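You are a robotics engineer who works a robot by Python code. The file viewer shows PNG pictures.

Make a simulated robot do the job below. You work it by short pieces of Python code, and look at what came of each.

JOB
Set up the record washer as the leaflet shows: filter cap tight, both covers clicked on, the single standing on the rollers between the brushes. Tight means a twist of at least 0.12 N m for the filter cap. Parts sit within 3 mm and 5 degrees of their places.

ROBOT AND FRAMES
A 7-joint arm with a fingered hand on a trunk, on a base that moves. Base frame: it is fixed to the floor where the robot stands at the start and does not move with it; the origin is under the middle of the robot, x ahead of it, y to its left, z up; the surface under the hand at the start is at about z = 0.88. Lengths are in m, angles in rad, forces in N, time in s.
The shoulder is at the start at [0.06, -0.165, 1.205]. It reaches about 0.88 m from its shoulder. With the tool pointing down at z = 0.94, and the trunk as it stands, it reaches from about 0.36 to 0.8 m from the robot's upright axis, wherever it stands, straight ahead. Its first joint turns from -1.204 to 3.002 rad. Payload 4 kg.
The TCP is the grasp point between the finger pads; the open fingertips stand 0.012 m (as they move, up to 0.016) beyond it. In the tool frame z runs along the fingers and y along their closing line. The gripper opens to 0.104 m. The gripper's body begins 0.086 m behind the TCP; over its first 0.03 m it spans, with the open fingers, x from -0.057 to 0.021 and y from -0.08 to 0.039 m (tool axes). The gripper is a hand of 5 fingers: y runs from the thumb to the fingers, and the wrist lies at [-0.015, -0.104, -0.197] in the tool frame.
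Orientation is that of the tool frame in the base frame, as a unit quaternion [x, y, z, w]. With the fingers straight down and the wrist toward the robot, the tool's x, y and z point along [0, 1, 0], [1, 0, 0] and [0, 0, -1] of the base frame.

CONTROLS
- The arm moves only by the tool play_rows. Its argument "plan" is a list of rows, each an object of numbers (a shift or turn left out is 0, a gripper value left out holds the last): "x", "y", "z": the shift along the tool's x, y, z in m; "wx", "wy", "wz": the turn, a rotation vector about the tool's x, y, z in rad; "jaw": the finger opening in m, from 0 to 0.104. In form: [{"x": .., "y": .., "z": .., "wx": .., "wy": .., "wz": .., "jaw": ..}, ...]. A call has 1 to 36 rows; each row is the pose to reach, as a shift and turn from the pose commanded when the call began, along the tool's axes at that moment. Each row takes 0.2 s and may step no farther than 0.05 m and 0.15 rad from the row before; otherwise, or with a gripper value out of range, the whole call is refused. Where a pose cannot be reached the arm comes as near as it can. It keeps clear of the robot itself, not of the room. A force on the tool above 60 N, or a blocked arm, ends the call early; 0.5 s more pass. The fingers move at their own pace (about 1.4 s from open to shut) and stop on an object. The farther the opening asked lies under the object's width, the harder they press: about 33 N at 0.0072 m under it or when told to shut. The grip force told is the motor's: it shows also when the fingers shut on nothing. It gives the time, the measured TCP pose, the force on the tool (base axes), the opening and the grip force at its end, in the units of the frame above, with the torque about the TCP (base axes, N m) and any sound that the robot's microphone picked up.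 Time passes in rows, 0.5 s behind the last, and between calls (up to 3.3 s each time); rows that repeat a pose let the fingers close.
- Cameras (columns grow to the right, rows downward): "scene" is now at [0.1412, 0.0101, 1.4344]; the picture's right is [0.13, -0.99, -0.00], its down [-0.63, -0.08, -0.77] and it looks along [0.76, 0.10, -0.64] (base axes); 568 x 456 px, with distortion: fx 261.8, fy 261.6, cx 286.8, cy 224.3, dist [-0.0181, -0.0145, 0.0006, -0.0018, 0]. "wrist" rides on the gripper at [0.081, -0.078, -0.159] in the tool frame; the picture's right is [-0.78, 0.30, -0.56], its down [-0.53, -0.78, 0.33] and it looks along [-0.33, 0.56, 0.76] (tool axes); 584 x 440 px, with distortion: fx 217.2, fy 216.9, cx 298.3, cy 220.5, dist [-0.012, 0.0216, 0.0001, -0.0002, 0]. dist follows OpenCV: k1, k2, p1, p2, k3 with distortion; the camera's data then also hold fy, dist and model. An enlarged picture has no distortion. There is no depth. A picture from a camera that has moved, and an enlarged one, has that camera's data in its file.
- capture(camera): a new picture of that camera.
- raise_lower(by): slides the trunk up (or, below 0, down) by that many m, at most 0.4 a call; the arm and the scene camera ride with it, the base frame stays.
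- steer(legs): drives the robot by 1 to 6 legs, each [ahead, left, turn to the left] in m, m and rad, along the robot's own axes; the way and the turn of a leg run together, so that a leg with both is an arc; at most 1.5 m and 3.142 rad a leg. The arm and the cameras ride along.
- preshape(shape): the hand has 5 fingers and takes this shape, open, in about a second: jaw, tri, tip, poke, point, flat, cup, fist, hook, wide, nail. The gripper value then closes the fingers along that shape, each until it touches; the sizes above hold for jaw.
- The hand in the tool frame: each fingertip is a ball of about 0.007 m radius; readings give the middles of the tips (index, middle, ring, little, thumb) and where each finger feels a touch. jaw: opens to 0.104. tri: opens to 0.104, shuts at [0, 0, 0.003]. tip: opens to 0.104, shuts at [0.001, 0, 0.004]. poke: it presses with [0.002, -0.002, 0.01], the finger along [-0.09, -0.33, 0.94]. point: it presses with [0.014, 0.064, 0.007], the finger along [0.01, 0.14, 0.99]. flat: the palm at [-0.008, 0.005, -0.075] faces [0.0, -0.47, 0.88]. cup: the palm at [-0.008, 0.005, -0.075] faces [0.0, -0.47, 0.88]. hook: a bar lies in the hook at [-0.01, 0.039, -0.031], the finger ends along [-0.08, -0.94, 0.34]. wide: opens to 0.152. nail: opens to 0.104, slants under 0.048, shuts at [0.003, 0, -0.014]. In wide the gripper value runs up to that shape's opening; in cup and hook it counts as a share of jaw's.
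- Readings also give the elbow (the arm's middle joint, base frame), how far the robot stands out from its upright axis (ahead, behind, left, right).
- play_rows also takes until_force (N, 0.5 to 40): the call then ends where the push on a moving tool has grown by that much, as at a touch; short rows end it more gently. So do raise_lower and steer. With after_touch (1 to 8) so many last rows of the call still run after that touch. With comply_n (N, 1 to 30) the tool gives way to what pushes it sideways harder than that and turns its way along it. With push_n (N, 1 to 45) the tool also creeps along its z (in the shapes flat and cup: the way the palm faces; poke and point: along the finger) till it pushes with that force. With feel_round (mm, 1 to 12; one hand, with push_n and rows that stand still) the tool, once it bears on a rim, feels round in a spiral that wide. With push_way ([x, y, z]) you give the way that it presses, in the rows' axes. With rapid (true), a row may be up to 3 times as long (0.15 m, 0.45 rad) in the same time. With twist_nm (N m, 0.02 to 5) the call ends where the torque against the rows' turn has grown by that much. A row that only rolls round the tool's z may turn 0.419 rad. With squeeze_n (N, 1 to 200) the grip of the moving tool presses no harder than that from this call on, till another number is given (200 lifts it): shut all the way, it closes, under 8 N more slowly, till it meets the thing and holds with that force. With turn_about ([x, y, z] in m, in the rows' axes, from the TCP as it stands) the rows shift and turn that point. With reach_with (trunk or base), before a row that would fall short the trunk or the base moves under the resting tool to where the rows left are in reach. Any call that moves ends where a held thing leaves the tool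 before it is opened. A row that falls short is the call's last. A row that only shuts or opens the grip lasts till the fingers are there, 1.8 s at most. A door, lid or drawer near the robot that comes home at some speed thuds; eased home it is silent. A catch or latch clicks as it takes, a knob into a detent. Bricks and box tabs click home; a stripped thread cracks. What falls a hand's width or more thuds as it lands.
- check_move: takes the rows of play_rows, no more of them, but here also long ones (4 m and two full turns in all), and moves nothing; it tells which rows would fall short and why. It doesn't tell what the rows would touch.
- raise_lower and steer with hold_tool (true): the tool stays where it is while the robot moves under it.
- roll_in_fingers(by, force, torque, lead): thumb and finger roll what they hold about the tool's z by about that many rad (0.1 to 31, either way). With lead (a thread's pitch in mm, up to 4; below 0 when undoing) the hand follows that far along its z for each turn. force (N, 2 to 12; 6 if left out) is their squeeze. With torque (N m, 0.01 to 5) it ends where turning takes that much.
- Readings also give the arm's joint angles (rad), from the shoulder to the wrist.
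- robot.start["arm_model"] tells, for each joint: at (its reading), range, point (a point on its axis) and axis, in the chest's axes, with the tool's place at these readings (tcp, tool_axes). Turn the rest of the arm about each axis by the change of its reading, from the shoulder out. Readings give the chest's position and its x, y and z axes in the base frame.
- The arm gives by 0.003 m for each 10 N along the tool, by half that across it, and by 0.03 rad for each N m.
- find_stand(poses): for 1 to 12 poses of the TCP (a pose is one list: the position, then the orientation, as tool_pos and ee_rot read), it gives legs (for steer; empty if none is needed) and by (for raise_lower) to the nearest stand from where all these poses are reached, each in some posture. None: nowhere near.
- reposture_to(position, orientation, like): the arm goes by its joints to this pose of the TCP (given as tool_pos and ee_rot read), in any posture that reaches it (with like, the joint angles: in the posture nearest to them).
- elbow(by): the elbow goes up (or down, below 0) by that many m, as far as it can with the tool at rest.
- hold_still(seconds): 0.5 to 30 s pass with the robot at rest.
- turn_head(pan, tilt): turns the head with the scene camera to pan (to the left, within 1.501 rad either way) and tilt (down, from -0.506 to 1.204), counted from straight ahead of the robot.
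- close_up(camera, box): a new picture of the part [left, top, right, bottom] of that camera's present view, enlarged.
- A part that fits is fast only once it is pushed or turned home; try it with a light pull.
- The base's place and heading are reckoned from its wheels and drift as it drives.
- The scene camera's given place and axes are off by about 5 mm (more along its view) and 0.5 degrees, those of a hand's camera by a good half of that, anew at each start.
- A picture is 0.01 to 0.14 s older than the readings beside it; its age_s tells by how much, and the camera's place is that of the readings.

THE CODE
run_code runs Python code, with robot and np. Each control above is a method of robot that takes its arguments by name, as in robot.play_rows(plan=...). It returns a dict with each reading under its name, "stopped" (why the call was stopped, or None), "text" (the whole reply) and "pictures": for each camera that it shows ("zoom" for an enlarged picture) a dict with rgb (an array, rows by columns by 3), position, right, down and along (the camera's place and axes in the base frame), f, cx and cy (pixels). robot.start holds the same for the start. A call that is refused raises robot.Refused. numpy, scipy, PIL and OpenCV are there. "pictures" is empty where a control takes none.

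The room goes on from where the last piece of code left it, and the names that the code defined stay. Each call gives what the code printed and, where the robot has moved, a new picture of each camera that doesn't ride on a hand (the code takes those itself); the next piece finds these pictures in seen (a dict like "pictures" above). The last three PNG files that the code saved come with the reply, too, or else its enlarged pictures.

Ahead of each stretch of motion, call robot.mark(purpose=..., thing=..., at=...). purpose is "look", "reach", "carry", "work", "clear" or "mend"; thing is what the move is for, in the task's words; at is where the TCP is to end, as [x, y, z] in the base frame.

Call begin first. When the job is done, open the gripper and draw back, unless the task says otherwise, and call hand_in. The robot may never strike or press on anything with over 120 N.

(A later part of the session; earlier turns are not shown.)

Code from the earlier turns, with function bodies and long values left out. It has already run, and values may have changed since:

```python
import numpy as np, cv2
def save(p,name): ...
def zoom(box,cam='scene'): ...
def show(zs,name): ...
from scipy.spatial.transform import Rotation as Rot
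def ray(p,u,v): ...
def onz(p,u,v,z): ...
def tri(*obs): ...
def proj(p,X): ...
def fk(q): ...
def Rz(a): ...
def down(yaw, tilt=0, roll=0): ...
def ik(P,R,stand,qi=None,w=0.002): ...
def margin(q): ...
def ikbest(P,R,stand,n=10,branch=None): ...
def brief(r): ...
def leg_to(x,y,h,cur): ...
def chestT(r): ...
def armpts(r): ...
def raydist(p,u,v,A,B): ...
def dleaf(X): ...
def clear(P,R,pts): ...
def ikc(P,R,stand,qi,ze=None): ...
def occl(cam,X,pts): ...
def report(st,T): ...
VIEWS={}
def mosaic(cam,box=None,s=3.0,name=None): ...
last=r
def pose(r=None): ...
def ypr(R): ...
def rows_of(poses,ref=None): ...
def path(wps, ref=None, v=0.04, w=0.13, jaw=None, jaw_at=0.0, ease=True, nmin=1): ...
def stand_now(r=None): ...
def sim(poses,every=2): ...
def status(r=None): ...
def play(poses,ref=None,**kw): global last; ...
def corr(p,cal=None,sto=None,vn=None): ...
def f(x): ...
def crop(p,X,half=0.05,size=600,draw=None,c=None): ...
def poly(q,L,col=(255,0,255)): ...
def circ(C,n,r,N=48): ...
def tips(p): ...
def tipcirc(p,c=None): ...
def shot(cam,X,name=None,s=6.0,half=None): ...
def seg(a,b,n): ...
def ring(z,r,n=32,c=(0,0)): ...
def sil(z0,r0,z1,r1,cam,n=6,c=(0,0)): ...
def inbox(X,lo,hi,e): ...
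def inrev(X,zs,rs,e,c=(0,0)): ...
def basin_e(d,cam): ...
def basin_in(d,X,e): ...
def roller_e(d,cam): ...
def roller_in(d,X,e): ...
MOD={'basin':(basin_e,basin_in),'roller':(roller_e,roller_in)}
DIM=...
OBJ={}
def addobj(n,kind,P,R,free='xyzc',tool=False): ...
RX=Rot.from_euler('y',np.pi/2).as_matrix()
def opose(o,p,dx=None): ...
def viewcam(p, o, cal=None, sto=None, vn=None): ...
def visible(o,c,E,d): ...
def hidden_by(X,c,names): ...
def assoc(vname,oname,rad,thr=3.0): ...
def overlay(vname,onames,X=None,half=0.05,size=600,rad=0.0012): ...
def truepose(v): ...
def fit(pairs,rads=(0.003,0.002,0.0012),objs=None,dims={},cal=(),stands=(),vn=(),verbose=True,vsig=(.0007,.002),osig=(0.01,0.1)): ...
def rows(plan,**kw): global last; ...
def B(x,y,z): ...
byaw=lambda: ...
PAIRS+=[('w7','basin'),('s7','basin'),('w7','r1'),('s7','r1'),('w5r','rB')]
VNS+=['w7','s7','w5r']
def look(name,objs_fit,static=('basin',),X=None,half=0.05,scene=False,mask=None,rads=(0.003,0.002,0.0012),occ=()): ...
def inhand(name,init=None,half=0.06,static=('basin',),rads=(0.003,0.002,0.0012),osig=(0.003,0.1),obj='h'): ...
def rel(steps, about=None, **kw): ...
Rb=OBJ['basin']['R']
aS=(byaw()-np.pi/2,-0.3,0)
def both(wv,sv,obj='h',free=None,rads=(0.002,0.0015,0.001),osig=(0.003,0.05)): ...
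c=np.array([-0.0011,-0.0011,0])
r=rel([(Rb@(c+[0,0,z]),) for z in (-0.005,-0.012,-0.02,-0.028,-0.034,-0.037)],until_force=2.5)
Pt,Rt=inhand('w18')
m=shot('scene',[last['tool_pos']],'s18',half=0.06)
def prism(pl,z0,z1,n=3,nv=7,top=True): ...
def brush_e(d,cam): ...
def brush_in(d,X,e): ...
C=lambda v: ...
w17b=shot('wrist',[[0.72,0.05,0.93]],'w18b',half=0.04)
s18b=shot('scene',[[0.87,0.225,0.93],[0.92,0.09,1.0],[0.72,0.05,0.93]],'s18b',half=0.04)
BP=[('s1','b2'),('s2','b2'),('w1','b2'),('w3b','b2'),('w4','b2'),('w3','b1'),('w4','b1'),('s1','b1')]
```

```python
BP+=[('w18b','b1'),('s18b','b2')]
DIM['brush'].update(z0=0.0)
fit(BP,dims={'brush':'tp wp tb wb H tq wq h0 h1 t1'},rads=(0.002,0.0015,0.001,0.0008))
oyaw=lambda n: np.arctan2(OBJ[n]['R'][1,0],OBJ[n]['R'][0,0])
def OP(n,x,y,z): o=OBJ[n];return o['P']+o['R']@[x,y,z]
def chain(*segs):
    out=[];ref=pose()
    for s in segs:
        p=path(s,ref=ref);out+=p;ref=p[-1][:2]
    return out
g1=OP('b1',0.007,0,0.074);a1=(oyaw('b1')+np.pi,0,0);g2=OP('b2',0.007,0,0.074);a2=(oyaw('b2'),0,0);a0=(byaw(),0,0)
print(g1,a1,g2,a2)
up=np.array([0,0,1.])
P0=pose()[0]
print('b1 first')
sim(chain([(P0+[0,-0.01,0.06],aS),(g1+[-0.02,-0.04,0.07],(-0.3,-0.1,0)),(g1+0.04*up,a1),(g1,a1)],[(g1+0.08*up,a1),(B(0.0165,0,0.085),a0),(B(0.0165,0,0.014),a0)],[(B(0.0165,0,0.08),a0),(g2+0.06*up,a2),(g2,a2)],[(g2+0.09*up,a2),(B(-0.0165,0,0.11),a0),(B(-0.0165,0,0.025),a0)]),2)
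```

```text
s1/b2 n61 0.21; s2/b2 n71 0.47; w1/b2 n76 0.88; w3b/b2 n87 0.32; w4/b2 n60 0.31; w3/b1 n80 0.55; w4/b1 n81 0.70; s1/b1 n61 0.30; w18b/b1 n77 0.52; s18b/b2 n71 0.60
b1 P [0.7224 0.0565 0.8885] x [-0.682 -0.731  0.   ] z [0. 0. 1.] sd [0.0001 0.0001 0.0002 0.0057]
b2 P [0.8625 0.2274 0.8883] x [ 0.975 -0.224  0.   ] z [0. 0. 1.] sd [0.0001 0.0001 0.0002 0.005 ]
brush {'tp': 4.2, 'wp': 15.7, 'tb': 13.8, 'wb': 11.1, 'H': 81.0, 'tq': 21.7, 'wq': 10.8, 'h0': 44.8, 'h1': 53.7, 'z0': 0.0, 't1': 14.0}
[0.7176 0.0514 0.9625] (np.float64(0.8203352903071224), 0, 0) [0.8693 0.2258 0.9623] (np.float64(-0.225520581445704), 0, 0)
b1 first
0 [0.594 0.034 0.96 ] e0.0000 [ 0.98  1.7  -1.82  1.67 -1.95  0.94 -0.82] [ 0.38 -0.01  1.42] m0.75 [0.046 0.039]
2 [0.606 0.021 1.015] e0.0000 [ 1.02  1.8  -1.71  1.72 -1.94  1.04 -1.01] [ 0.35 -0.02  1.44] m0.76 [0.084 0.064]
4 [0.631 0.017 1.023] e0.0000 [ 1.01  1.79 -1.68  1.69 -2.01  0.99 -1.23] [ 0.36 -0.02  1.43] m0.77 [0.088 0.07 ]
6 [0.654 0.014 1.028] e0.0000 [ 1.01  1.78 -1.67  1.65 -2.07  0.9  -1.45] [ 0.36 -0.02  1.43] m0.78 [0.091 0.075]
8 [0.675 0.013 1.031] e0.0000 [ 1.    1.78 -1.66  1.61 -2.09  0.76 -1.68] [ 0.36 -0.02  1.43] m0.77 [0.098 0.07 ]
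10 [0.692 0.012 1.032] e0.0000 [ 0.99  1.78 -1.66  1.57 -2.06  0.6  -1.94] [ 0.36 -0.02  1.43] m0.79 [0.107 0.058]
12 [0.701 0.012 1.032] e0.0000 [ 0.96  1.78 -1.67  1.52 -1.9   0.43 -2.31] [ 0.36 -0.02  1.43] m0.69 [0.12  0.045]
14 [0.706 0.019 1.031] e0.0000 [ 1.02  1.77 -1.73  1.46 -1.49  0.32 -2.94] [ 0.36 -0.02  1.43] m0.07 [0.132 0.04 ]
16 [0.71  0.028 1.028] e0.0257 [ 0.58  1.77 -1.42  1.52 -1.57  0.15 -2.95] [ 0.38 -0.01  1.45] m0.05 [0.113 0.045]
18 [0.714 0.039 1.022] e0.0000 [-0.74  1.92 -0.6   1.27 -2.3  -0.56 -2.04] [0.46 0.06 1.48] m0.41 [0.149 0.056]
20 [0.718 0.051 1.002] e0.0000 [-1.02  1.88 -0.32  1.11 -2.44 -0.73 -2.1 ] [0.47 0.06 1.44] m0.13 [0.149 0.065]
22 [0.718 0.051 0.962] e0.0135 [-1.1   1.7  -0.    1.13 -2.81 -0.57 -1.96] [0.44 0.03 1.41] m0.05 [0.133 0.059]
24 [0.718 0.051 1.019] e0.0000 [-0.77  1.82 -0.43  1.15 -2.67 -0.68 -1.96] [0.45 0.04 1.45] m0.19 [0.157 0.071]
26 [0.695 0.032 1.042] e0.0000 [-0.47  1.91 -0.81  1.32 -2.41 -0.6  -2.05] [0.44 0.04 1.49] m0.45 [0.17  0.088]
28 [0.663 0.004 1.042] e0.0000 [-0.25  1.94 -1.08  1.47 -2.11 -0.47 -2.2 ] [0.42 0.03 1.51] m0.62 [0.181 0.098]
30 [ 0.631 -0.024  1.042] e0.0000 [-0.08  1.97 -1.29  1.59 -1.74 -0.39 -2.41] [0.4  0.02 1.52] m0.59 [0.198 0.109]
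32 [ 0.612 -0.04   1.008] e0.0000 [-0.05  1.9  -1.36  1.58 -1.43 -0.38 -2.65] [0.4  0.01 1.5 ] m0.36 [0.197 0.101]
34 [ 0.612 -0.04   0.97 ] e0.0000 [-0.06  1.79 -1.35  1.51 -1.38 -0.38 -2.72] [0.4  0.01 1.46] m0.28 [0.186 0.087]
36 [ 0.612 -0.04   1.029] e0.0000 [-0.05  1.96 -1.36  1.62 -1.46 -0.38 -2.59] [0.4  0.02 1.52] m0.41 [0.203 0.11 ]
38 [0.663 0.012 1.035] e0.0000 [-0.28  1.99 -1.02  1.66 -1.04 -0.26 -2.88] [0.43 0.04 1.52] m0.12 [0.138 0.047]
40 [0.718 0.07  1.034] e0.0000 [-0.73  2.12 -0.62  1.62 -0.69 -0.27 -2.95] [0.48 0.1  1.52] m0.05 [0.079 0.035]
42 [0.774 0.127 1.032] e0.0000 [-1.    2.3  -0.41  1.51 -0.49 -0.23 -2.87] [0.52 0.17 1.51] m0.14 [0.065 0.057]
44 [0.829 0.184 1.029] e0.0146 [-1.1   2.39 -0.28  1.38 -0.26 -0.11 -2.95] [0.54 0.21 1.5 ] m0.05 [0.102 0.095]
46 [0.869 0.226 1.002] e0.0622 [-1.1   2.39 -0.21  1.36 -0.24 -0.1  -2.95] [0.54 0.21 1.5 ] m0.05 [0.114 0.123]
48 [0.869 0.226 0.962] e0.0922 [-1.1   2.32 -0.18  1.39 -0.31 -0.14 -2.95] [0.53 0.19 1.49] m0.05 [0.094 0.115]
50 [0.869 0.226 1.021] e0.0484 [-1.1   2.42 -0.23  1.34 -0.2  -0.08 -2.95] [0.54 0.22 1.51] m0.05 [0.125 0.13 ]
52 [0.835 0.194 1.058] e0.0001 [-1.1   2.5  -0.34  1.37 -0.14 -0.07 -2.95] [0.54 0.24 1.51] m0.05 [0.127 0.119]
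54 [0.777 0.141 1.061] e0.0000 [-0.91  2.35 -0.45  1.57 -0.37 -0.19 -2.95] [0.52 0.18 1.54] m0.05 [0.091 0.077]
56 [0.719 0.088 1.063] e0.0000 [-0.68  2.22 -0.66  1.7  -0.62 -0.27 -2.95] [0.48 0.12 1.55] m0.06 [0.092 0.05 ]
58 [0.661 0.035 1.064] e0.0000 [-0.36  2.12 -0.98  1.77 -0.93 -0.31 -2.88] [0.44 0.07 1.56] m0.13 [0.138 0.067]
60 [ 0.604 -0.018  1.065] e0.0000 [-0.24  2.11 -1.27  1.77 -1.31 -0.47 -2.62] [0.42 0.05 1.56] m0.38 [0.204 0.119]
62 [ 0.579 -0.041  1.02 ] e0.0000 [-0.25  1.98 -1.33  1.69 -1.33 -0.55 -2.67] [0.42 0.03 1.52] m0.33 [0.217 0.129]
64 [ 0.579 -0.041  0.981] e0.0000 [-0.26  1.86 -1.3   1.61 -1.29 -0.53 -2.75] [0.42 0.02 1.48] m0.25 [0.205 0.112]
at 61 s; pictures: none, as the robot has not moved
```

```python
a1=(oyaw('b1'),0,0);aF=(byaw()-np.pi,0,0)
sim(chain([(P0+[0,-0.01,0.06],aS),(g1+[-0.03,-0.03,0.06],(-1.9,-0.2,0)),(g1+0.04*up,a1),(g1,a1)],[(g1+0.08*up,a1),(B(0.0165,0,0.085),aF),(B(0.0165,0,0.014),aF)],[(B(0.0165,0,0.08),aF),([0.76,0.04,1.06],(-1.6,0,0)),(g2+0.06*up,a2),(g2,a2)],[(g2+0.09*up,a2),([0.76,0.0,1.07],a2),(B(-0.0165,0,0.11),a0),(B(-0.0165,0,0.025),a0)]),3)
```

```text
0 [0.594 0.034 0.959] e0.0000 [ 0.98  1.69 -1.82  1.67 -1.95  0.94 -0.82] [ 0.38 -0.01  1.42] m0.75 [0.046 0.038]
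3 [0.659 0.022 1.02 ] e0.0000 [ 1.07  1.64 -1.66  1.5  -1.84  1.25 -0.84] [ 0.4  -0.    1.41] m0.76 [0.08  0.061]
6 [0.705 0.032 1.019] e0.0000 [ 1.12  1.39 -1.62  1.17 -1.79  1.51 -0.63] [0.46 0.04 1.37] m0.49 [0.099 0.076]
9 [0.718 0.051 0.975] e0.0000 [ 1.06  1.13 -1.63  0.81 -1.72  1.59 -0.55] [0.5  0.11 1.33] m0.42 [0.067 0.091]
12 [0.718 0.051 1.019] e0.0000 [ 1.14  1.22 -1.61  0.94 -1.76  1.69 -0.52] [0.49 0.09 1.35] m0.32 [0.099 0.074]
15 [0.679 0.018 1.042] e0.0000 [ 1.13  1.34 -1.59  0.98 -1.62  1.76 -0.34] [0.47 0.06 1.37] m0.25 [0.122 0.07 ]
18 [ 0.631 -0.024  1.042] e0.0000 [ 1.05  1.45 -1.59  0.94 -1.39  1.75 -0.16] [0.44 0.03 1.38] m0.26 [0.149 0.097]
21 [ 0.612 -0.04   0.982] e0.0000 [ 0.89  1.36 -1.65  0.76 -1.2   1.62 -0.17] [0.45 0.05 1.35] m0.39 [0.131 0.113]
24 [ 0.612 -0.04   1.028] e0.0000 [ 0.98  1.46 -1.6   0.89 -1.28  1.7  -0.11] [0.44 0.03 1.37] m0.31 [0.157 0.111]
27 [ 0.647 -0.025  1.052] e0.0000 [ 1.08  1.44 -1.57  0.98 -1.54  1.76 -0.3 ] [0.45 0.03 1.38] m0.25 [0.147 0.1  ]
30 [ 0.684 -0.007  1.057] e0.0000 [ 1.14  1.4  -1.57  1.05 -1.75  1.73 -0.53] [0.46 0.04 1.38] m0.28 [0.133 0.096]
33 [0.721 0.013 1.059] e0.0000 [ 1.18  1.37 -1.58  1.12 -1.93  1.65 -0.76] [0.46 0.05 1.37] m0.36 [0.125 0.098]
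36 [0.755 0.036 1.06 ] e0.0000 [ 1.2   1.37 -1.6   1.2  -2.07  1.52 -0.99] [0.46 0.05 1.38] m0.49 [0.121 0.103]
39 [0.787 0.073 1.059] e0.0000 [ 1.22  1.35 -1.61  1.27 -2.18  1.36 -1.21] [0.47 0.05 1.37] m0.64 [0.117 0.109]
42 [0.817 0.123 1.055] e0.0000 [ 1.22  1.32 -1.61  1.3  -2.25  1.18 -1.44] [0.47 0.06 1.37] m0.61 [0.114 0.124]
45 [0.846 0.179 1.047] e0.0000 [ 1.23  1.26 -1.62  1.26 -2.25  0.97 -1.72] [0.49 0.08 1.37] m0.61 [0.112 0.128]
48 [0.869 0.226 1.001] e0.0000 [ 1.16  1.13 -1.65  1.1  -2.19  0.71 -1.97] [0.51 0.11 1.34] m0.67 [0.085 0.123]
51 [0.869 0.226 0.982] e0.0000 [ 1.13  1.1  -1.65  1.05 -2.2   0.67 -1.96] [0.51 0.12 1.33] m0.67 [0.072 0.118]
54 [0.855 0.181 1.062] e0.0000 [ 1.24  1.31 -1.62  1.26 -2.13  0.78 -2.08] [0.48 0.07 1.37] m0.73 [0.122 0.136]
57 [0.811 0.07  1.068] e0.0000 [ 1.2   1.55 -1.65  1.32 -1.99  0.63 -2.27] [0.42 0.01 1.4 ] m0.74 [0.125 0.118]
60 [ 0.73  -0.011  1.07 ] e0.0000 [ 1.15  1.81 -1.73  1.46 -1.88  0.46 -2.41] [ 0.35 -0.03  1.43] m0.59 [0.153 0.085]
63 [ 0.613 -0.036  1.068] e0.0000 [ 1.09  2.09 -1.85  1.71 -1.68  0.22 -2.77] [ 0.26 -0.04  1.47] m0.24 [0.211 0.12 ]
66 [ 0.579 -0.041  0.994] e0.0000 [ 0.67  1.91 -1.89  1.64 -1.41 -0.23 -2.9 ] [ 0.34 -0.02  1.48] m0.10 [0.209 0.118]
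67 [ 0.579 -0.041  0.981] e0.0000 [ 0.66  1.88 -1.92  1.61 -1.38 -0.26 -2.92] [ 0.35 -0.02  1.47] m0.09 [0.205 0.112]
at 61 s; pictures: none, as the robot has not moved
```

```python
g1=OP('b1',0.007,0,0.0755)
robot.mark(purpose='clear',thing='second roller',at=(P0+[0,0,0.06]).round(4).tolist())
r=rel([([0,0,0],None,0.034),([0,0,0.012],None,0.034),([0,0,0.035],None,0.034)])
addobj('r2','roller',B(0,0.0791,-0.016),OBJ['basin']['R']@RX,free='xyzbc')
m=look('w19',['r2'],X=[B(0,0.08,0)],half=0.07,occ=['r2'])
print('r2 in basin',Rb.T@(OBJ['r2']['P']-OBJ['basin']['P']),Rb.T@OBJ['r2']['R'][:,2])
ov=overlay('w19',['basin','r2'],B(0,0.08,0),0.06,700)
robot.mark(purpose='reach',thing='first brush',at=g1.round(4).tolist())
ref=truepose('w19')
pl=path([(ref[0]+[0.015,-0.012,0.035],(-1.6,-0.28,0)),(g1+[-0.035,-0.025,0.06],(-1.95,-0.15,0)),(g1+0.035*up,a1)],ref=ref)
r=play(pl,ref)
m=look('w20',[],static=('b1',),X=[OP('b1',0.01,0,0.04),last['tool_pos']],half=0.04,rads=(0.004,0.002,0.0012))
Pt,Rt=truepose('w20');print(Pt,ypr(Rt),'grip pt in tool',Rt.T@(g1-Pt))
show([ov,overlay('w20',['b1'],OP('b1',0.01,0,0.06),half=0.06,size=700)],'a.png')
```

```text
stop: None | t 63.4 P [0.5955 0.0393 0.9748] ypr [-1.553 -0.295 -0.001] F [0.0, 0.5, 0.5] T [0.03, -0.01, -0.01] gap 0.0313 grip 0.1
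   q [0.984, 1.735, -1.773, 1.719, -1.962, 0.997, -0.82] elbow [0.3724, -0.0134, 1.4248] chest z 1.4068 clear [0.052 0.041]
    ["joints allow a turn about the tool's z of: [4.887, -3.665]"]
w19/basin n119 0.58
vn w19 [ 0.0009 -0.0007 -0.0005 -0.0002 -0.0001 -0.0003]
w19/r2 n72 0.13
r2 P [0.5947 0.0382 0.9399] x [ 0.007  0.    -1.   ] z [1.    0.016 0.007] sd [0.0004 0.0002 0.0009 0.0146 0.0049]
r2 in basin [ 0.      0.0786 -0.0158] [1.     0.0011 0.0068]
stop: None | t 66.2 P [0.7159 0.0512 1.0016] ypr [-2.32  -0.007 -0.005] F [0.6, 0.0, 0.5] T [0.0, -0.01, 0.0] gap 0.0313 grip 0.1
   q [1.136, 1.208, -1.674, 0.927, -1.716, 1.621, -0.511] elbow [0.4915, 0.0936, 1.3507] chest z 1.413 clear [0.091 0.08 ]
    ["joints allow a turn about the tool's z of: [0.524, -2.269]"]
w20/b1 n83 0.49
vn w20 [ 0.0008  0.0004  0.0001  0.001  -0.0001 -0.0002]
[0.7167 0.0516 1.0017] [-2.3202 -0.0075 -0.0054] grip pt in tool [ 0.001  -0.0002  0.0377]
at 66 s; pictures: scene, a.png
```

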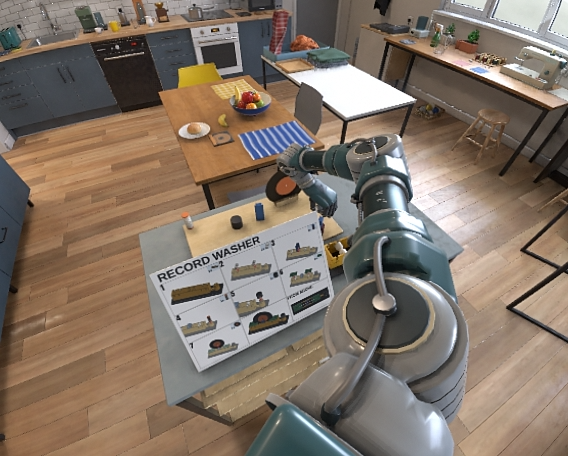

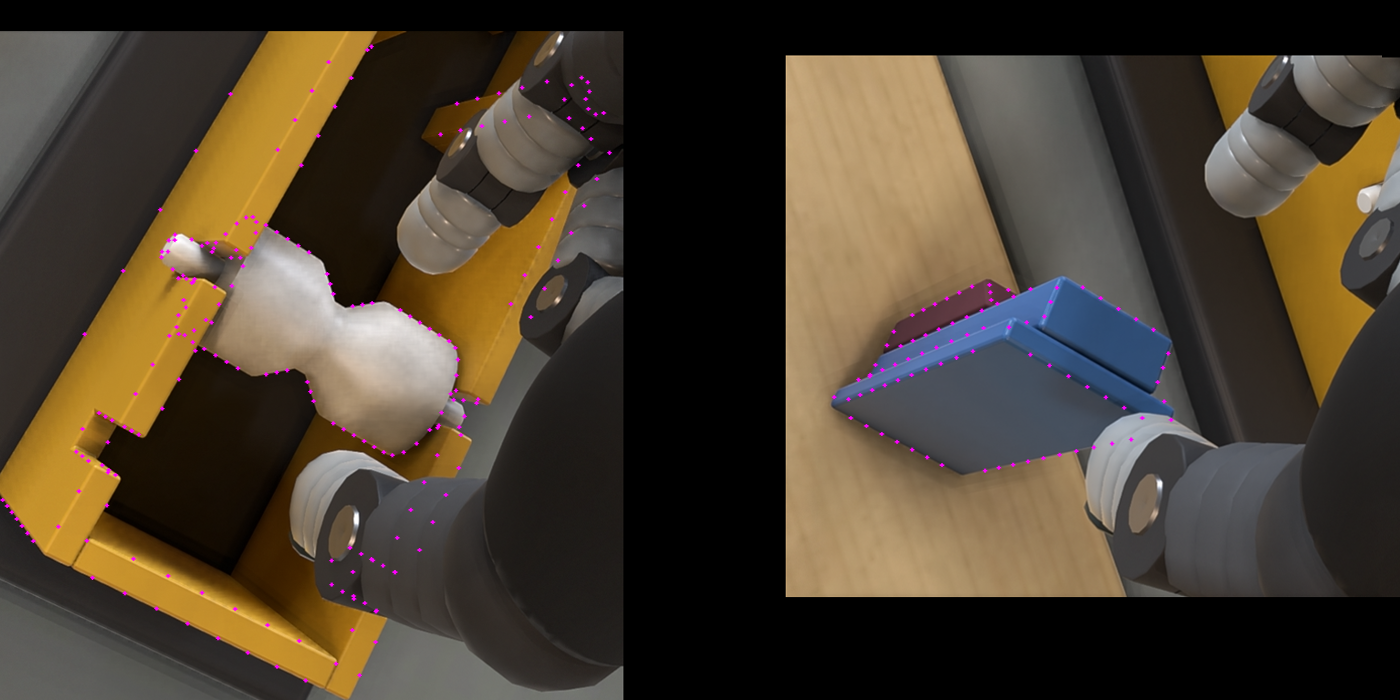

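```python
dw=Rt@(Rt.T@(g1-Pt)-[0.0005,-0.0006,-0.001])
r=rel([(dw*0.45,None,0.028),(dw*0.8,None,0.028),(dw*0.95,None,0.028),(dw,None,0.028)])
m=look('w21',[],static=('b1',),X=[OP('b1',0.01,0,0.02),last['tool_pos']],half=0.03,rads=(0.003,0.002,0.0012))
Pt,Rt=truepose('w21');print(Pt,ypr(Rt),'grip pt in tool',Rt.T@(g1-Pt),r['fingertips'])
show([overlay('w21',['b1'],OP('b1',0.01,0,0.06),half=0.05,size=700)],'a.png')
```

```text
stop: None | t 67.4 P [0.7166 0.0499 0.9613] ypr [-2.323 -0.007 -0.005] F [-0.3, 0.2, -0.6] T [0.02, 0.01, 0.02] gap 0.0251 grip 0.0
   q [1.052, 1.126, -1.676, 0.799, -1.684, 1.541, -0.545] elbow [0.4992, 0.1157, 1.3285] chest z 1.413 clear [0.062 0.097]
    ["joints allow a turn about the tool's z of: [0.349, -2.269]"]
w21/b1 n80 0.41
vn w21 [ 0.0005  0.0009 -0.0002  0.0011  0.     -0.0002]
[0.7171 0.0508 0.9611] [-2.3227 -0.0075 -0.0056] grip pt in tool [-0.     -0.0008 -0.0029] [[0.0001, 0.0209, 0.0042], [-0.0078, -0.0043, -0.0475], [-0.0259, -0.007, -0.0556], [-0.0358, -0.0079, -0.0621], [0.0004, -0.0228, 0.0031]]
at 67 s; pictures: scene, a.png
```

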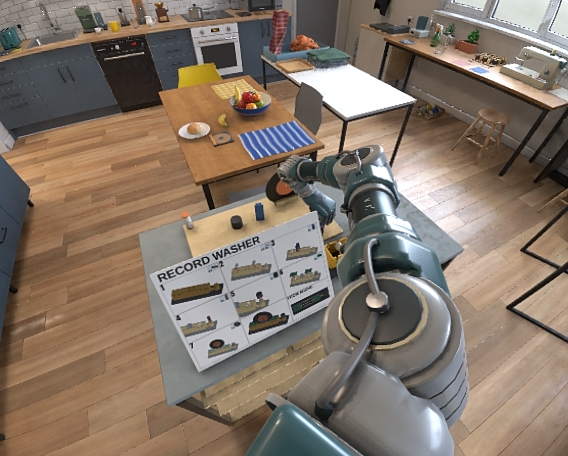

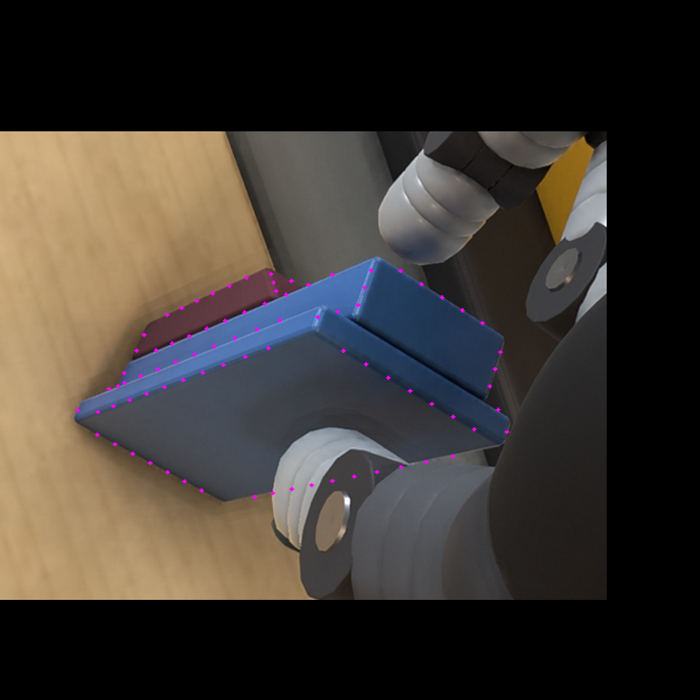

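```python
r=rows([dict(z=-0.001,jaw=0.0)],squeeze_n=8);print(r['fingertips'])
addobj('h','brush',[0,0,0],np.eye(3),free='xyzabc',tool=True)
m=shot('wrist',[OP('b1',0.01,0,0.02),last['tool_pos']],'w22',half=0.03)
Pt=Pt+[0,0,0.001];OBJ['h']['P']=Rt.T@(OBJ['b1']['P']-Pt);OBJ['h']['R']=Rt.T@OBJ['b1']['R'];print(OBJ['h']['P'],OBJ['h']['R'])
fit([('w22','h')],rads=(0.003,0.002,0.0012,0.0008),osig=(0.003,0.05))
show([overlay('w22',['h'],pose()[0]-[0,0,0.02],half=0.05,size=700)],'a.png')
```

```text
stop: None | t 68.1 P [0.7177 0.0498 0.9643] ypr [-2.32  -0.007 -0.005] F [-0.4, 0.0, 0.9] T [-0.01, 0.0, -0.02] gap 0.0079 grip 0.8
   q [1.056, 1.126, -1.674, 0.801, -1.684, 1.545, -0.545] elbow [0.4992, 0.1157, 1.3285] chest z 1.413 clear [0.063 0.097]
    ['touch: [[0.0007, 0.0067, 0.0048], -, -, -, [0.0005, -0.0073, 0.003]]', "joints allow a turn about the tool's z of: [0.349, -2.269]"]
[[0.0007, 0.0119, 0.006], [-0.0078, -0.0043, -0.0475], [-0.0259, -0.007, -0.0556], [-0.0358, -0.0079, -0.0621], [0.0001, -0.0147, 0.0036]]
[ 0.0004 -0.0072  0.0737] [[ 0.0014  1.     -0.0056]
 [ 1.     -0.0015 -0.0075]
 [-0.0075 -0.0056 -1.    ]]
w22/h n78 0.35
h P [-0.0004 -0.0083  0.0767] x [-0.     1.     0.009] z [-0.015  0.009 -1.   ] sd [0.0004 0.0004 0.0011 0.0044 0.005  0.0076]
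at 68 s; pictures: scene, a.png
```

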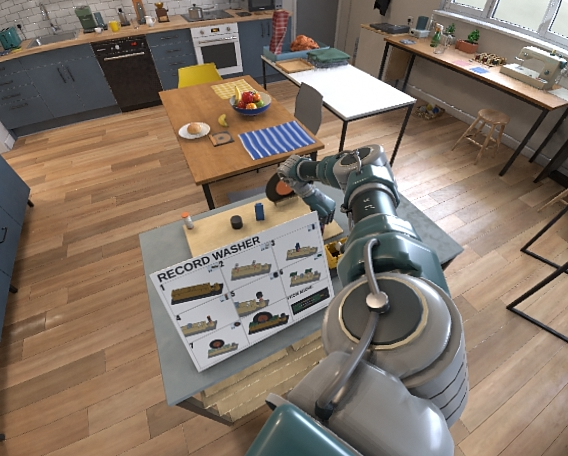

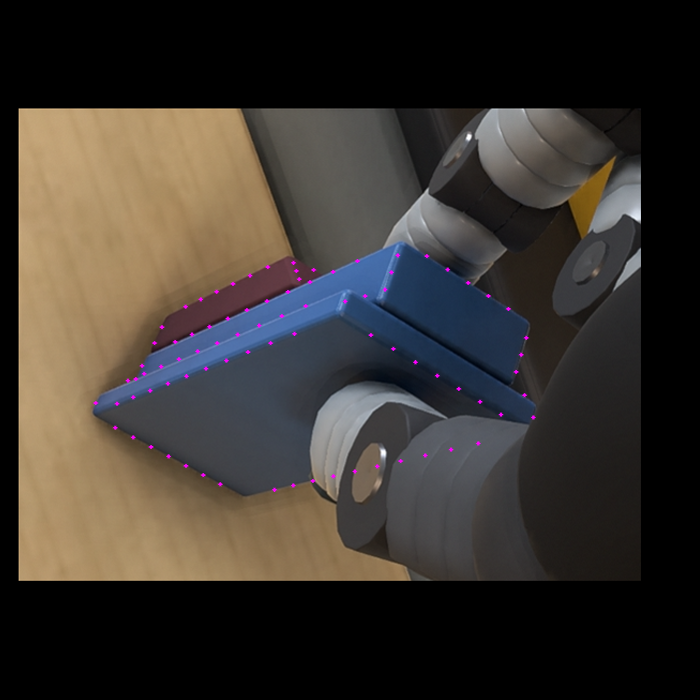

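```python
def toolfor(Pw,Rw,obj='h'):
    h=OBJ[obj];R=Rw@h['R'].T;return np.array(Pw)-R@h['P'],R
def unwrap(a,near): a=np.array(a);a[0]+=2*np.pi*np.round((near-a[0])/(2*np.pi));return tuple(a)
RF=Rb@Rz(np.pi)
Ph,Rh=toolfor(B(0.0235,0,0.012),RF);aH=unwrap(ypr(Rh),-3.1);print(Ph,aH)
robot.mark(purpose='carry',thing='first brush',at=(Ph-[0,0,0.072]).round(4).tolist())
ref=pose();P0=ref[0]
pl=[(ref[0],ref[1],None)]+path([(P0+[0,0,0.05],tuple(ypr(ref[1]))),(P0+[-0.025,-0.02,0.088],(-2.5,0,0)),(Ph+[0.012,0.01,0.008],aH),(Ph,aH)],ref=ref,v=0.035)
r=play(pl,ref);print(r['fingertips'])
Pt,Rt=inhand('w23',half=0.09,rads=(0.004,0.002,0.0012))
m=shot('scene',[B(0,0,0.03)],'s23',half=0.08);m['occ']=['h']
show([overlay('w23',['basin','h'],B(0.02,0,0.03),0.07,800),overlay('s23',['basin','h'],B(0.02,0,0.03),0.07,800)],'a.png')
```

```text
[ 0.6118 -0.0417  1.0445] (np.float64(-3.125623284341482), np.float64(0.00927850074698), np.float64(-0.014544994981726012))
stop: None | t 70.9 P [ 0.6111 -0.0432  1.0437] ypr [-3.122  0.01  -0.007] F [-0.3, 0.5, -0.3] T [-0.04, -0.01, 0.02] gap 0.0095 grip 8.1
   q [1.007, 1.497, -1.597, 0.932, -1.293, 1.731, -0.11] elbow [0.4301, 0.0252, 1.3848] chest z 1.4119 clear [0.17  0.115]
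    ['touch: [[0.0013, 0.0052, 0.0038], -, -, -, [0.0007, -0.0089, 0.0028]]', "joints allow a turn about the tool's z of: [6.283, -4.363]"]
[[0.0006, 0.0101, 0.0038], [-0.0073, -0.0035, -0.0584], [-0.0249, -0.0053, -0.0648], [-0.0361, -0.0053, -0.0698], [0.0004, -0.0135, 0.0034]]
w23/h n78 0.40
h P [-0.0002 -0.0095  0.0733] x [0.029 1.    0.008] z [-0.024  0.009 -1.   ] sd [0.0004 0.0004 0.0012 0.0045 0.0051 0.0079]
vn [-0.0012 -0.0002 -0.0007 -0.0002  0.0012 -0.001 ] | in basin [ 0.0226 -0.0025  0.0139] x [-0.9995 -0.0326  0.0025] z [0.0019 0.017  0.9999]
at 71 s; pictures: scene, a.png
```

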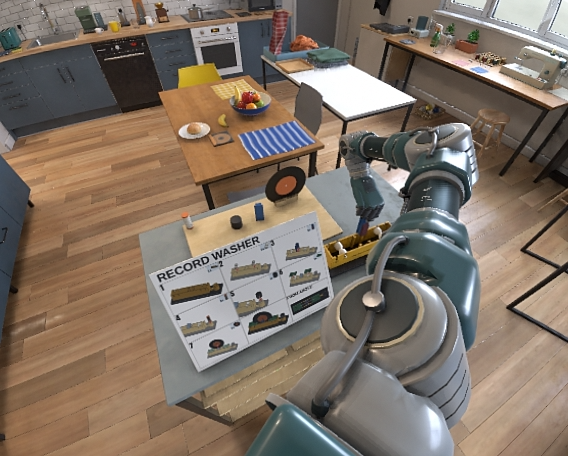

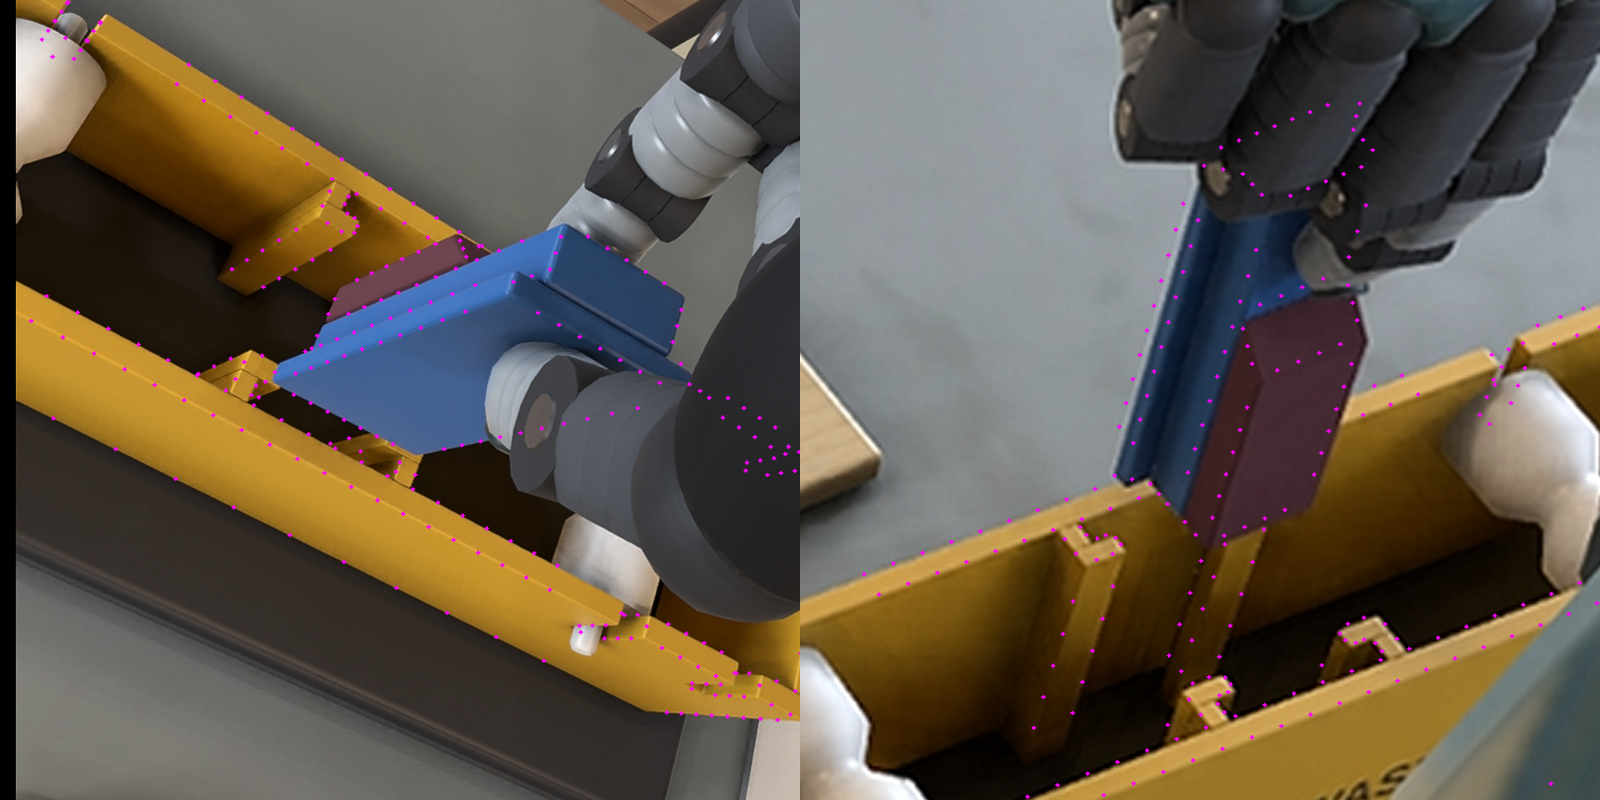

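```python
for v in('w23','s23'): VIEWS[v]['occ']=['h','r1','r2']
fit([('s23','basin')],objs=[],vn=['s23'],rads=(0.003,0.002,0.0012),vsig=(.001,.003),verbose=False)
OBJ['r1_rim']=dict(OBJ['r1'],P=B(0.0004,-0.0562,0.003),R=Rb@Rz(0.03)@RX)
PAIRS=[(v,'r1_rim' if o=='r1' else o) for v,o in PAIRS]
for v in('w7','s7'): VIEWS[v]['occ']=['r1_rim']
PAIRS+=[('w23','basin'),('s23','basin'),('w12','basin'),('w12','r1'),('w19','basin'),('w19','r2'),('w13','rA'),('w20','b1'),('w3','b1'),('w4','b1'),('w3b','b2'),('s1','b2'),('w1','b2')]
VNS+=['w23','s23','w12','w19','w13','w20']
fit(PAIRS,dims={'basin':'all'},stands=[1],cal=['wrist','scene'],vn=VNS,rads=(0.0012,0.001))
Rb=OBJ['basin']['R']
pb,Rl=both('w23','s23',free='xyzabc',rads=(0.002,0.0012,0.0008))
show([overlay('w23',['basin','tmp'],B(0.02,0,0.02),0.045,800),overlay('s23',['basin','tmp'],B(0.02,0,0.02),0.045,800)],'a.png')
```

```text
w1/basin n274 0.56; s1/basin n432 0.22; w3t/basin n328 0.37; w1/rA n79 0.41; w1/rB n79 0.27; w2/rA n80 0.33; w2/rB n80 0.35; w3r/rA n76 0.18; w3r/rB n76 0.16; w2/basin n273 0.59; w4r/rA n33 0.21; w4r/rB n78 0.18; w4/basin n319 0.37; s2/basin n137 0.20; w7/basin n277 0.29; s7/basin n314 0.18; w7/r1_rim n67 0.11; s7/r1_rim n76 0.24; w5r/rB n60 0.14; w23/basin n164 0.35; s23/basin n267 0.22; w12/basin n121 0.28; w12/r1 n66 0.13; w19/basin n114 0.44; w19/r2 n71 0.16; w13/rA n73 0.11; w20/b1 n82 0.43; w3/b1 n79 0.50; w4/b1 n81 0.57; w3b/b2 n87 0.30; s1/b2 n61 0.21; w1/b2 n77 0.66
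b1 P [0.7225 0.056  0.8889] x [-0.681 -0.732  0.   ] z [0. 0. 1.] sd [0.0005 0.0006 0.0012 0.0059]
b2 P [0.8625 0.2282 0.8897] x [ 0.974 -0.225  0.   ] z [0. 0. 1.] sd [0.0005 0.0005 0.0012 0.0058]
basin P [ 0.5963 -0.0403  0.9567] x [1.    0.016 0.   ] z [0. 0. 1.] sd [0.0005 0.0004 0.0011 0.0011]
r1 P [ 0.5987 -0.1197  0.941 ] x [ 0.002  0.    -1.   ] z [1.    0.018 0.002] sd [0.0007 0.0005 0.0016 0.0169 0.0051]
r1_rim P [ 0.5977 -0.0965  0.9596] x [-0.001 -0.    -1.   ] z [ 0.999  0.046 -0.001] sd [0.0005 0.0005 0.0012 0.0072 0.0039]
r2 P [0.595  0.0383 0.9407] x [ 0.005  0.    -1.   ] z [1.    0.017 0.005] sd [0.0006 0.0004 0.0015 0.0148 0.0052]
rA P [0.7239 0.4481 0.906 ] x [ 0.  0. -1.] z [0.998 0.065 0.   ] sd [0.0005 0.0004 0.0012 0.0025]
rB P [0.7282 0.3833 0.9061] x [ 0.  0. -1.] z [0.998 0.066 0.   ] sd [0.0005 0.0004 0.0012 0.0024]
basin {'L': 129.9, 'W': 28.9, 't': 4.9, 'H': 59.7, 's7': 79.2, 's10': 112.0, 'sw': 3.5, 'sd': 18.9, 'ch': 16.5, 'ct': 4.0, 'cg': 5.0, 'cl': 4.0, 'co': 12.0, 'cz': 0.0, 'hx': 0.1, 'hy': -179.9, 'hz': -9.7, 'hn': 9.8, 'ri': 13.0, 'rn': 16.4, 'rb': 20.8}
wrist [-0.0004  0.0017  0.0048 -0.0016 -0.0013 -0.0041] [0.0005 0.0005 0.0011 0.0011 0.001  0.0012]
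scene [ 0.0005 -0.0042 -0.0102  0.0021  0.0004  0.0009] [0.0012 0.0014 0.0013 0.0015 0.0017 0.0014]
stand 1 [-0.0008 -0.0019  0.0012]
vn s1 [ 0.     -0.0003 -0.0001  0.0004  0.0003 -0.0007]
vn s2 [ 0.     -0.     -0.     -0.0003  0.0001  0.0006]
vn w1 [-0.      0.0003  0.0002 -0.      0.     -0.0001]
vn w2 [ 0.0002 -0.0002  0.0002 -0.001  -0.001   0.0019]
vn w3r [-0.0012  0.0001  0.0007  0.002   0.0007  0.0012]
vn w4r [ 0.0004  0.0012 -0.0012  0.0006 -0.0011 -0.0009]
vn w7 [ 0.0001  0.0004  0.0006  0.      0.0002 -0.0012]
vn s7 [ 0.      0.0002  0.0001 -0.0001 -0.0002  0.0001]
vn w5r [-0.0008 -0.0007  0.0003 -0.     -0.0002 -0.0001]
vn w23 [-0.0006  0.0002 -0.0002 -0.0001  0.0015 -0.0007]
vn s23 [ 0.0001  0.0001  0.0001 -0.0001 -0.0002 -0.0001]
vn w12 [-0.0005 -0.0002 -0.0003 -0.0002  0.0002  0.0003]
vn w19 [ 0.0008 -0.0005 -0.0002 -0.0002 -0.0001 -0.0001]
vn w13 [ 0.001  -0.0008 -0.0002 -0.0003 -0.0005  0.    ]
vn w20 [ 0.0006  0.0002 -0.0001  0.001  -0.0003 -0.0001]
w23/tmp n76 0.39; s23/tmp n83 0.70; w23/basin n169 0.35; s23/basin n282 0.24
tmp P [ 0.6192 -0.0426  0.9707] x [-0.999 -0.047  0.004] z [0.003 0.016 1.   ] sd [0.0002 0.0002 0.0002 0.0035 0.0032 0.0065]
vn w23 [-0.0006  0.0002 -0.0003 -0.0003  0.0019 -0.001 ]
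vn s23 [ 0.0001  0.0002  0.0002 -0.0001 -0.0001 -0.0001]
IN BASIN [ 0.0228 -0.0026  0.0141] x [-0.9995 -0.0304  0.0041] z [0.0036 0.016  0.9999] | in tool [ 0.0003 -0.0095  0.0726]
at 71 s; pictures: a.png
```

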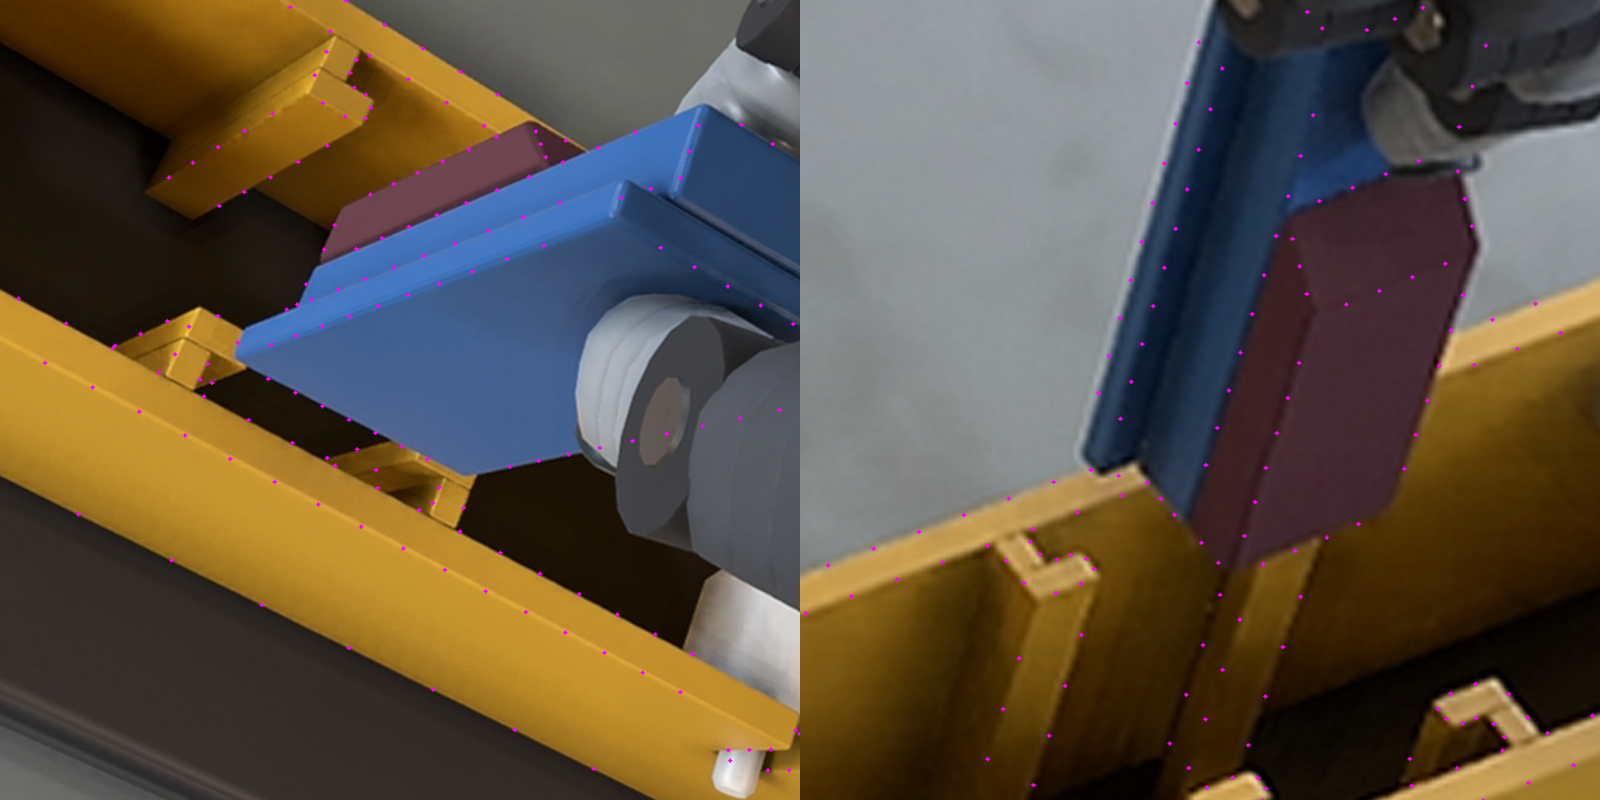

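```python
fit(BP+[('w20','b1'),('w21','b1'),('w23','tmp'),('s23','tmp')],dims={'brush':'tp wp tb wb H tq wq h0 h1 t1'},vn=['w21','w18b','s18b'],rads=(0.001,0.0008))
pb,Rl=both('w23','s23',free='xyzabc',rads=(0.001,0.0008))
def servo(pb,Rl,pt,Rt_l,fr=(0.6,0.9,1.0),rot=1.0,**kw):
    # move the held thing's origin from pb to pt (basin frame), turning it to Rt_l
    w=Rb@Rot.from_matrix(Rt_l@Rl.T).as_rotvec()*rot;d=Rb@(np.array(pt)-pb);print('d',d,'w',w)
    return rel([(np.r_[d[:2]*min(1,f*1.4),d[2]*f],w*min(1,f*1.4)) for f in fr],about=OBJ['h']['P'],**kw)
def look2(n,X,half=0.07,free='xyzabc',hv=0.045,rads=(0.002,0.0012,0.0008),sh=True):
    m=shot('wrist',[X,last['tool_pos']],'w%s'%n,half=half);m['occ']=['h']
    m=shot('scene',[X],'s%s'%n,half=0.08);m['occ']=['h']
    fit([('w%s'%n,'basin')],objs=[],vn=['w%s'%n],rads=(0.003,0.002,0.0012),vsig=(.001,.002),verbose=False)
    out=both('w%s'%n,'s%s'%n,free=free,rads=rads)
    if sh: show([overlay('w%s'%n,['basin','tmp'],X,hv,800),overlay('s%s'%n,['basin','tmp'],X,hv,800)],'a.png')
    return out
r=servo(pb,Rl,[0.0235,-0.0004,0.0035],Rz(np.pi))
pb,Rl=look2(24,B(0.02,0,0.01),half=0.05)
```

```text
s1/b2 n61 0.21; s2/b2 n71 0.28; w1/b2 n79 0.70; w3b/b2 n87 0.48; w4/b2 n60 0.28; w3/b1 n79 0.60; w4/b1 n81 0.70; s1/b1 n63 1.40; w18b/b1 n77 0.47; s18b/b2 n71 0.31; w20/b1 n81 0.53; w21/b1 n80 0.33; w23/tmp n76 0.29; s23/tmp n83 0.60
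b1 P [0.7226 0.0561 0.889 ] x [-0.683 -0.731  0.   ] z [0. 0. 1.] sd [0.0001 0.0001 0.0002 0.0039]
b2 P [0.8626 0.2281 0.8897] x [ 0.974 -0.226  0.   ] z [0. 0. 1.] sd [0.0001 0.0001 0.0002 0.0048]
tmp P [ 0.6191 -0.0426  0.9707] x [-0.999 -0.047  0.003] z [0.003 0.016 1.   ] sd [0.0002 0.0002 0.0002 0.0032 0.0028 0.0059]
brush {'tp': 3.9, 'wp': 15.7, 'tb': 13.7, 'wb': 11.1, 'H': 81.0, 'tq': 21.5, 'wq': 10.9, 'h0': 45.0, 'h1': 54.0, 'z0': 0.0, 't1': 13.7}
vn w21 [ 0.0004  0.0009 -0.0002  0.0007 -0.0002 -0.0002]
vn w18b [-0.0008 -0.0009 -0.0007  0.0002  0.0001 -0.0011]
vn s18b [ 0.0001  0.     -0.0001  0.0001 -0.0004  0.0001]
w23/tmp n76 0.30; s23/tmp n83 0.59; w23/basin n169 0.34; s23/basin n282 0.21
tmp P [ 0.6191 -0.0426  0.9707] x [-0.999 -0.046  0.003] z [0.002 0.015 1.   ] sd [0.0002 0.0002 0.0002 0.0035 0.0032 0.0064]
vn w23 [-0.0007  0.0002 -0.0003  0.0001  0.0015 -0.0011]
vn s23 [ 0.0002  0.0002  0.0002 -0.0001 -0.     -0.0002]
IN BASIN [ 0.0227 -0.0026  0.014 ] x [-0.9996 -0.0295  0.0029] z [0.0025 0.0151 0.9999] | in tool [ 0.0002 -0.0095  0.0726]
d [ 0.0008  0.0022 -0.0105] w [ 0.0151 -0.0024 -0.0295]
stop: None | t 71.8 P [ 0.6104 -0.0403  1.0346] ypr [ 3.13   0.003 -0.023] F [-0.8, 0.4, -1.2] T [-0.02, -0.03, -0.03] gap 0.0095 grip 8.3
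   q [0.983, 1.477, -1.604, 0.892, -1.25, 1.71, -0.115] elbow [0.4332, 0.0292, 1.3836] chest z 1.4119 clear [0.168 0.113]
    ['touch: [[0.0008, 0.005, 0.0041], -, -, -, [0.0004, -0.0093, 0.0028]]', "joints allow a turn about the tool's z of: [6.283, -4.363]"]
w24/tmp n76 0.31; s24/tmp n82 0.65; w24/basin n127 0.39; s24/basin n263 0.22
tmp P [ 0.6199 -0.0401  0.9604] x [-1.    -0.014 -0.003] z [-0.003  0.001  1.   ] sd [0.0002 0.0002 0.0002 0.0038 0.0032 0.0066]
vn w24 [-0.0002  0.0006  0.0005 -0.0001  0.0009  0.0003]
vn s24 [0.0004 0.     0.0001 0.     0.0001 0.0001]
IN BASIN [ 0.0236 -0.0001  0.0038] x [-1.      0.0019 -0.0034] z [-0.0034  0.0014  1.    ] | in tool [ 0.002  -0.01    0.0746]
at 72 s; pictures: scene, a.png
```

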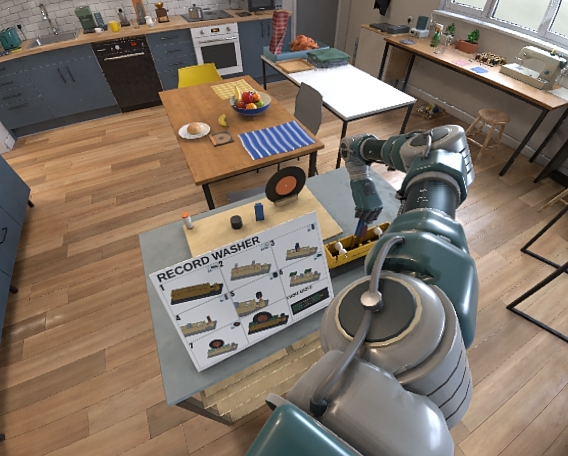

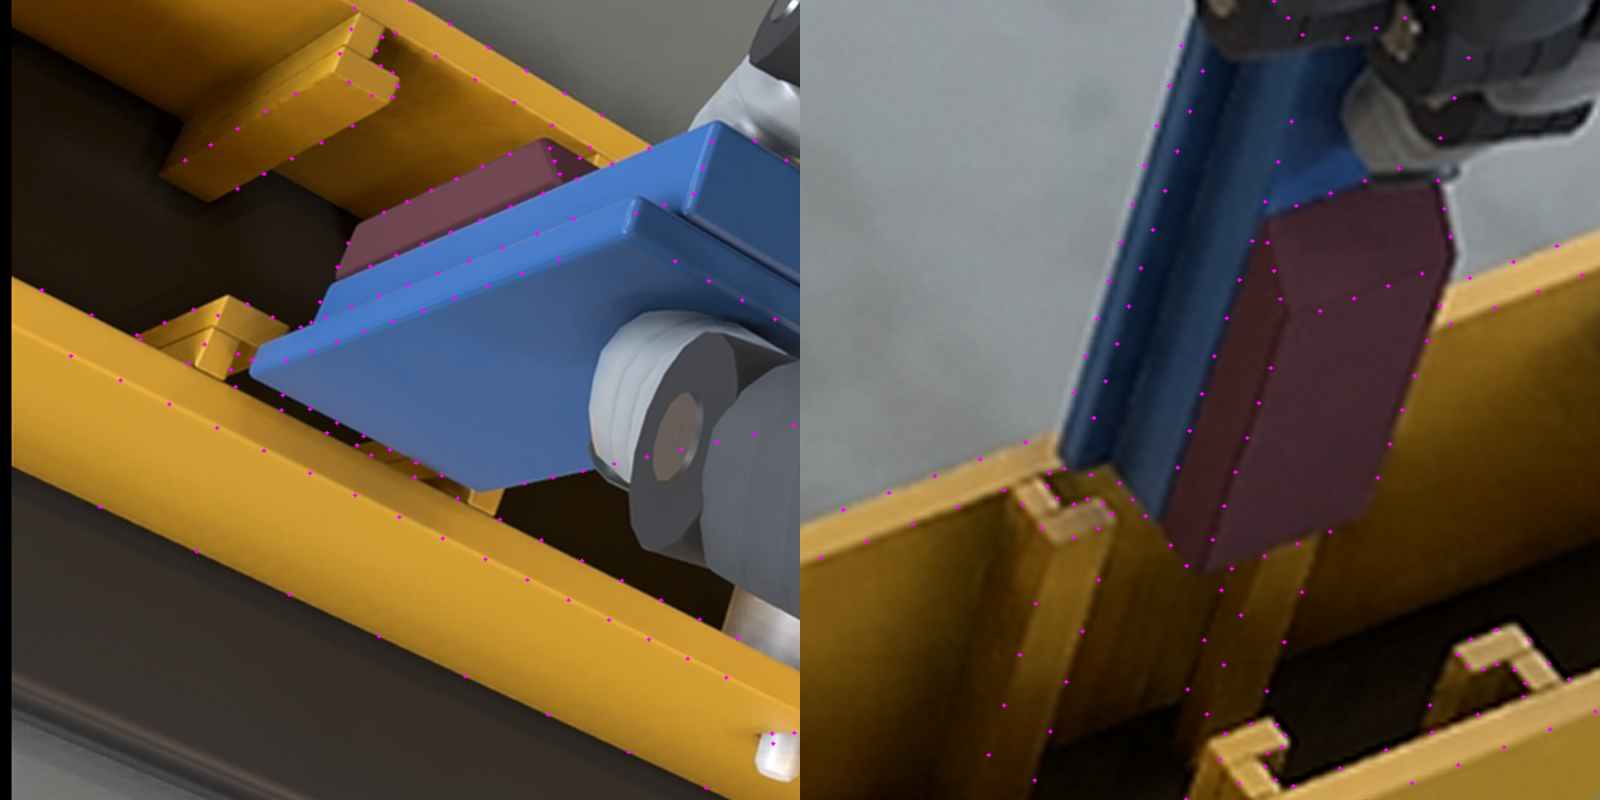

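```python
r=rel([([0,0,z],) for z in (-0.003,-0.006,-0.010,-0.02,-0.035,-0.05,-0.058,-0.0635)],until_force=3)
print(r['fingertips'])
m=shot('wrist',[B(0.02,0,0),last['tool_pos']],'w25',half=0.05);m2=shot('scene',[B(0.02,0,0)],'s25',half=0.08)
show([crop(m,B(0.02,0,0.01),0.05,800),crop(m2,B(0.02,0,0.01),0.05,800)],'a.png')
```

```text
stop: None | t 75.0 P [ 0.6098 -0.0389  0.97  ] ypr [ 3.13   0.003 -0.023] F [-0.6, 0.1, -0.1] T [0.0, 0.01, 0.01] gap 0.0095 grip 8.4
   q [0.841, 1.326, -1.634, 0.698, -1.15, 1.604, -0.204] elbow [0.4553, 0.0542, 1.3434] chest z 1.412 clear [0.131 0.113]
    ['touch: [[0.0019, 0.005, 0.0042], -, -, -, [0.0012, -0.0089, 0.0026]]', "joints allow a turn about the tool's z of: [0.524, -5.061]"]
[[0.0006, 0.0101, 0.0038], [-0.0073, -0.0035, -0.0584], [-0.0249, -0.0053, -0.0648], [-0.0361, -0.0053, -0.0698], [0.0004, -0.0135, 0.0034]]
at 75 s; pictures: scene, a.png
```

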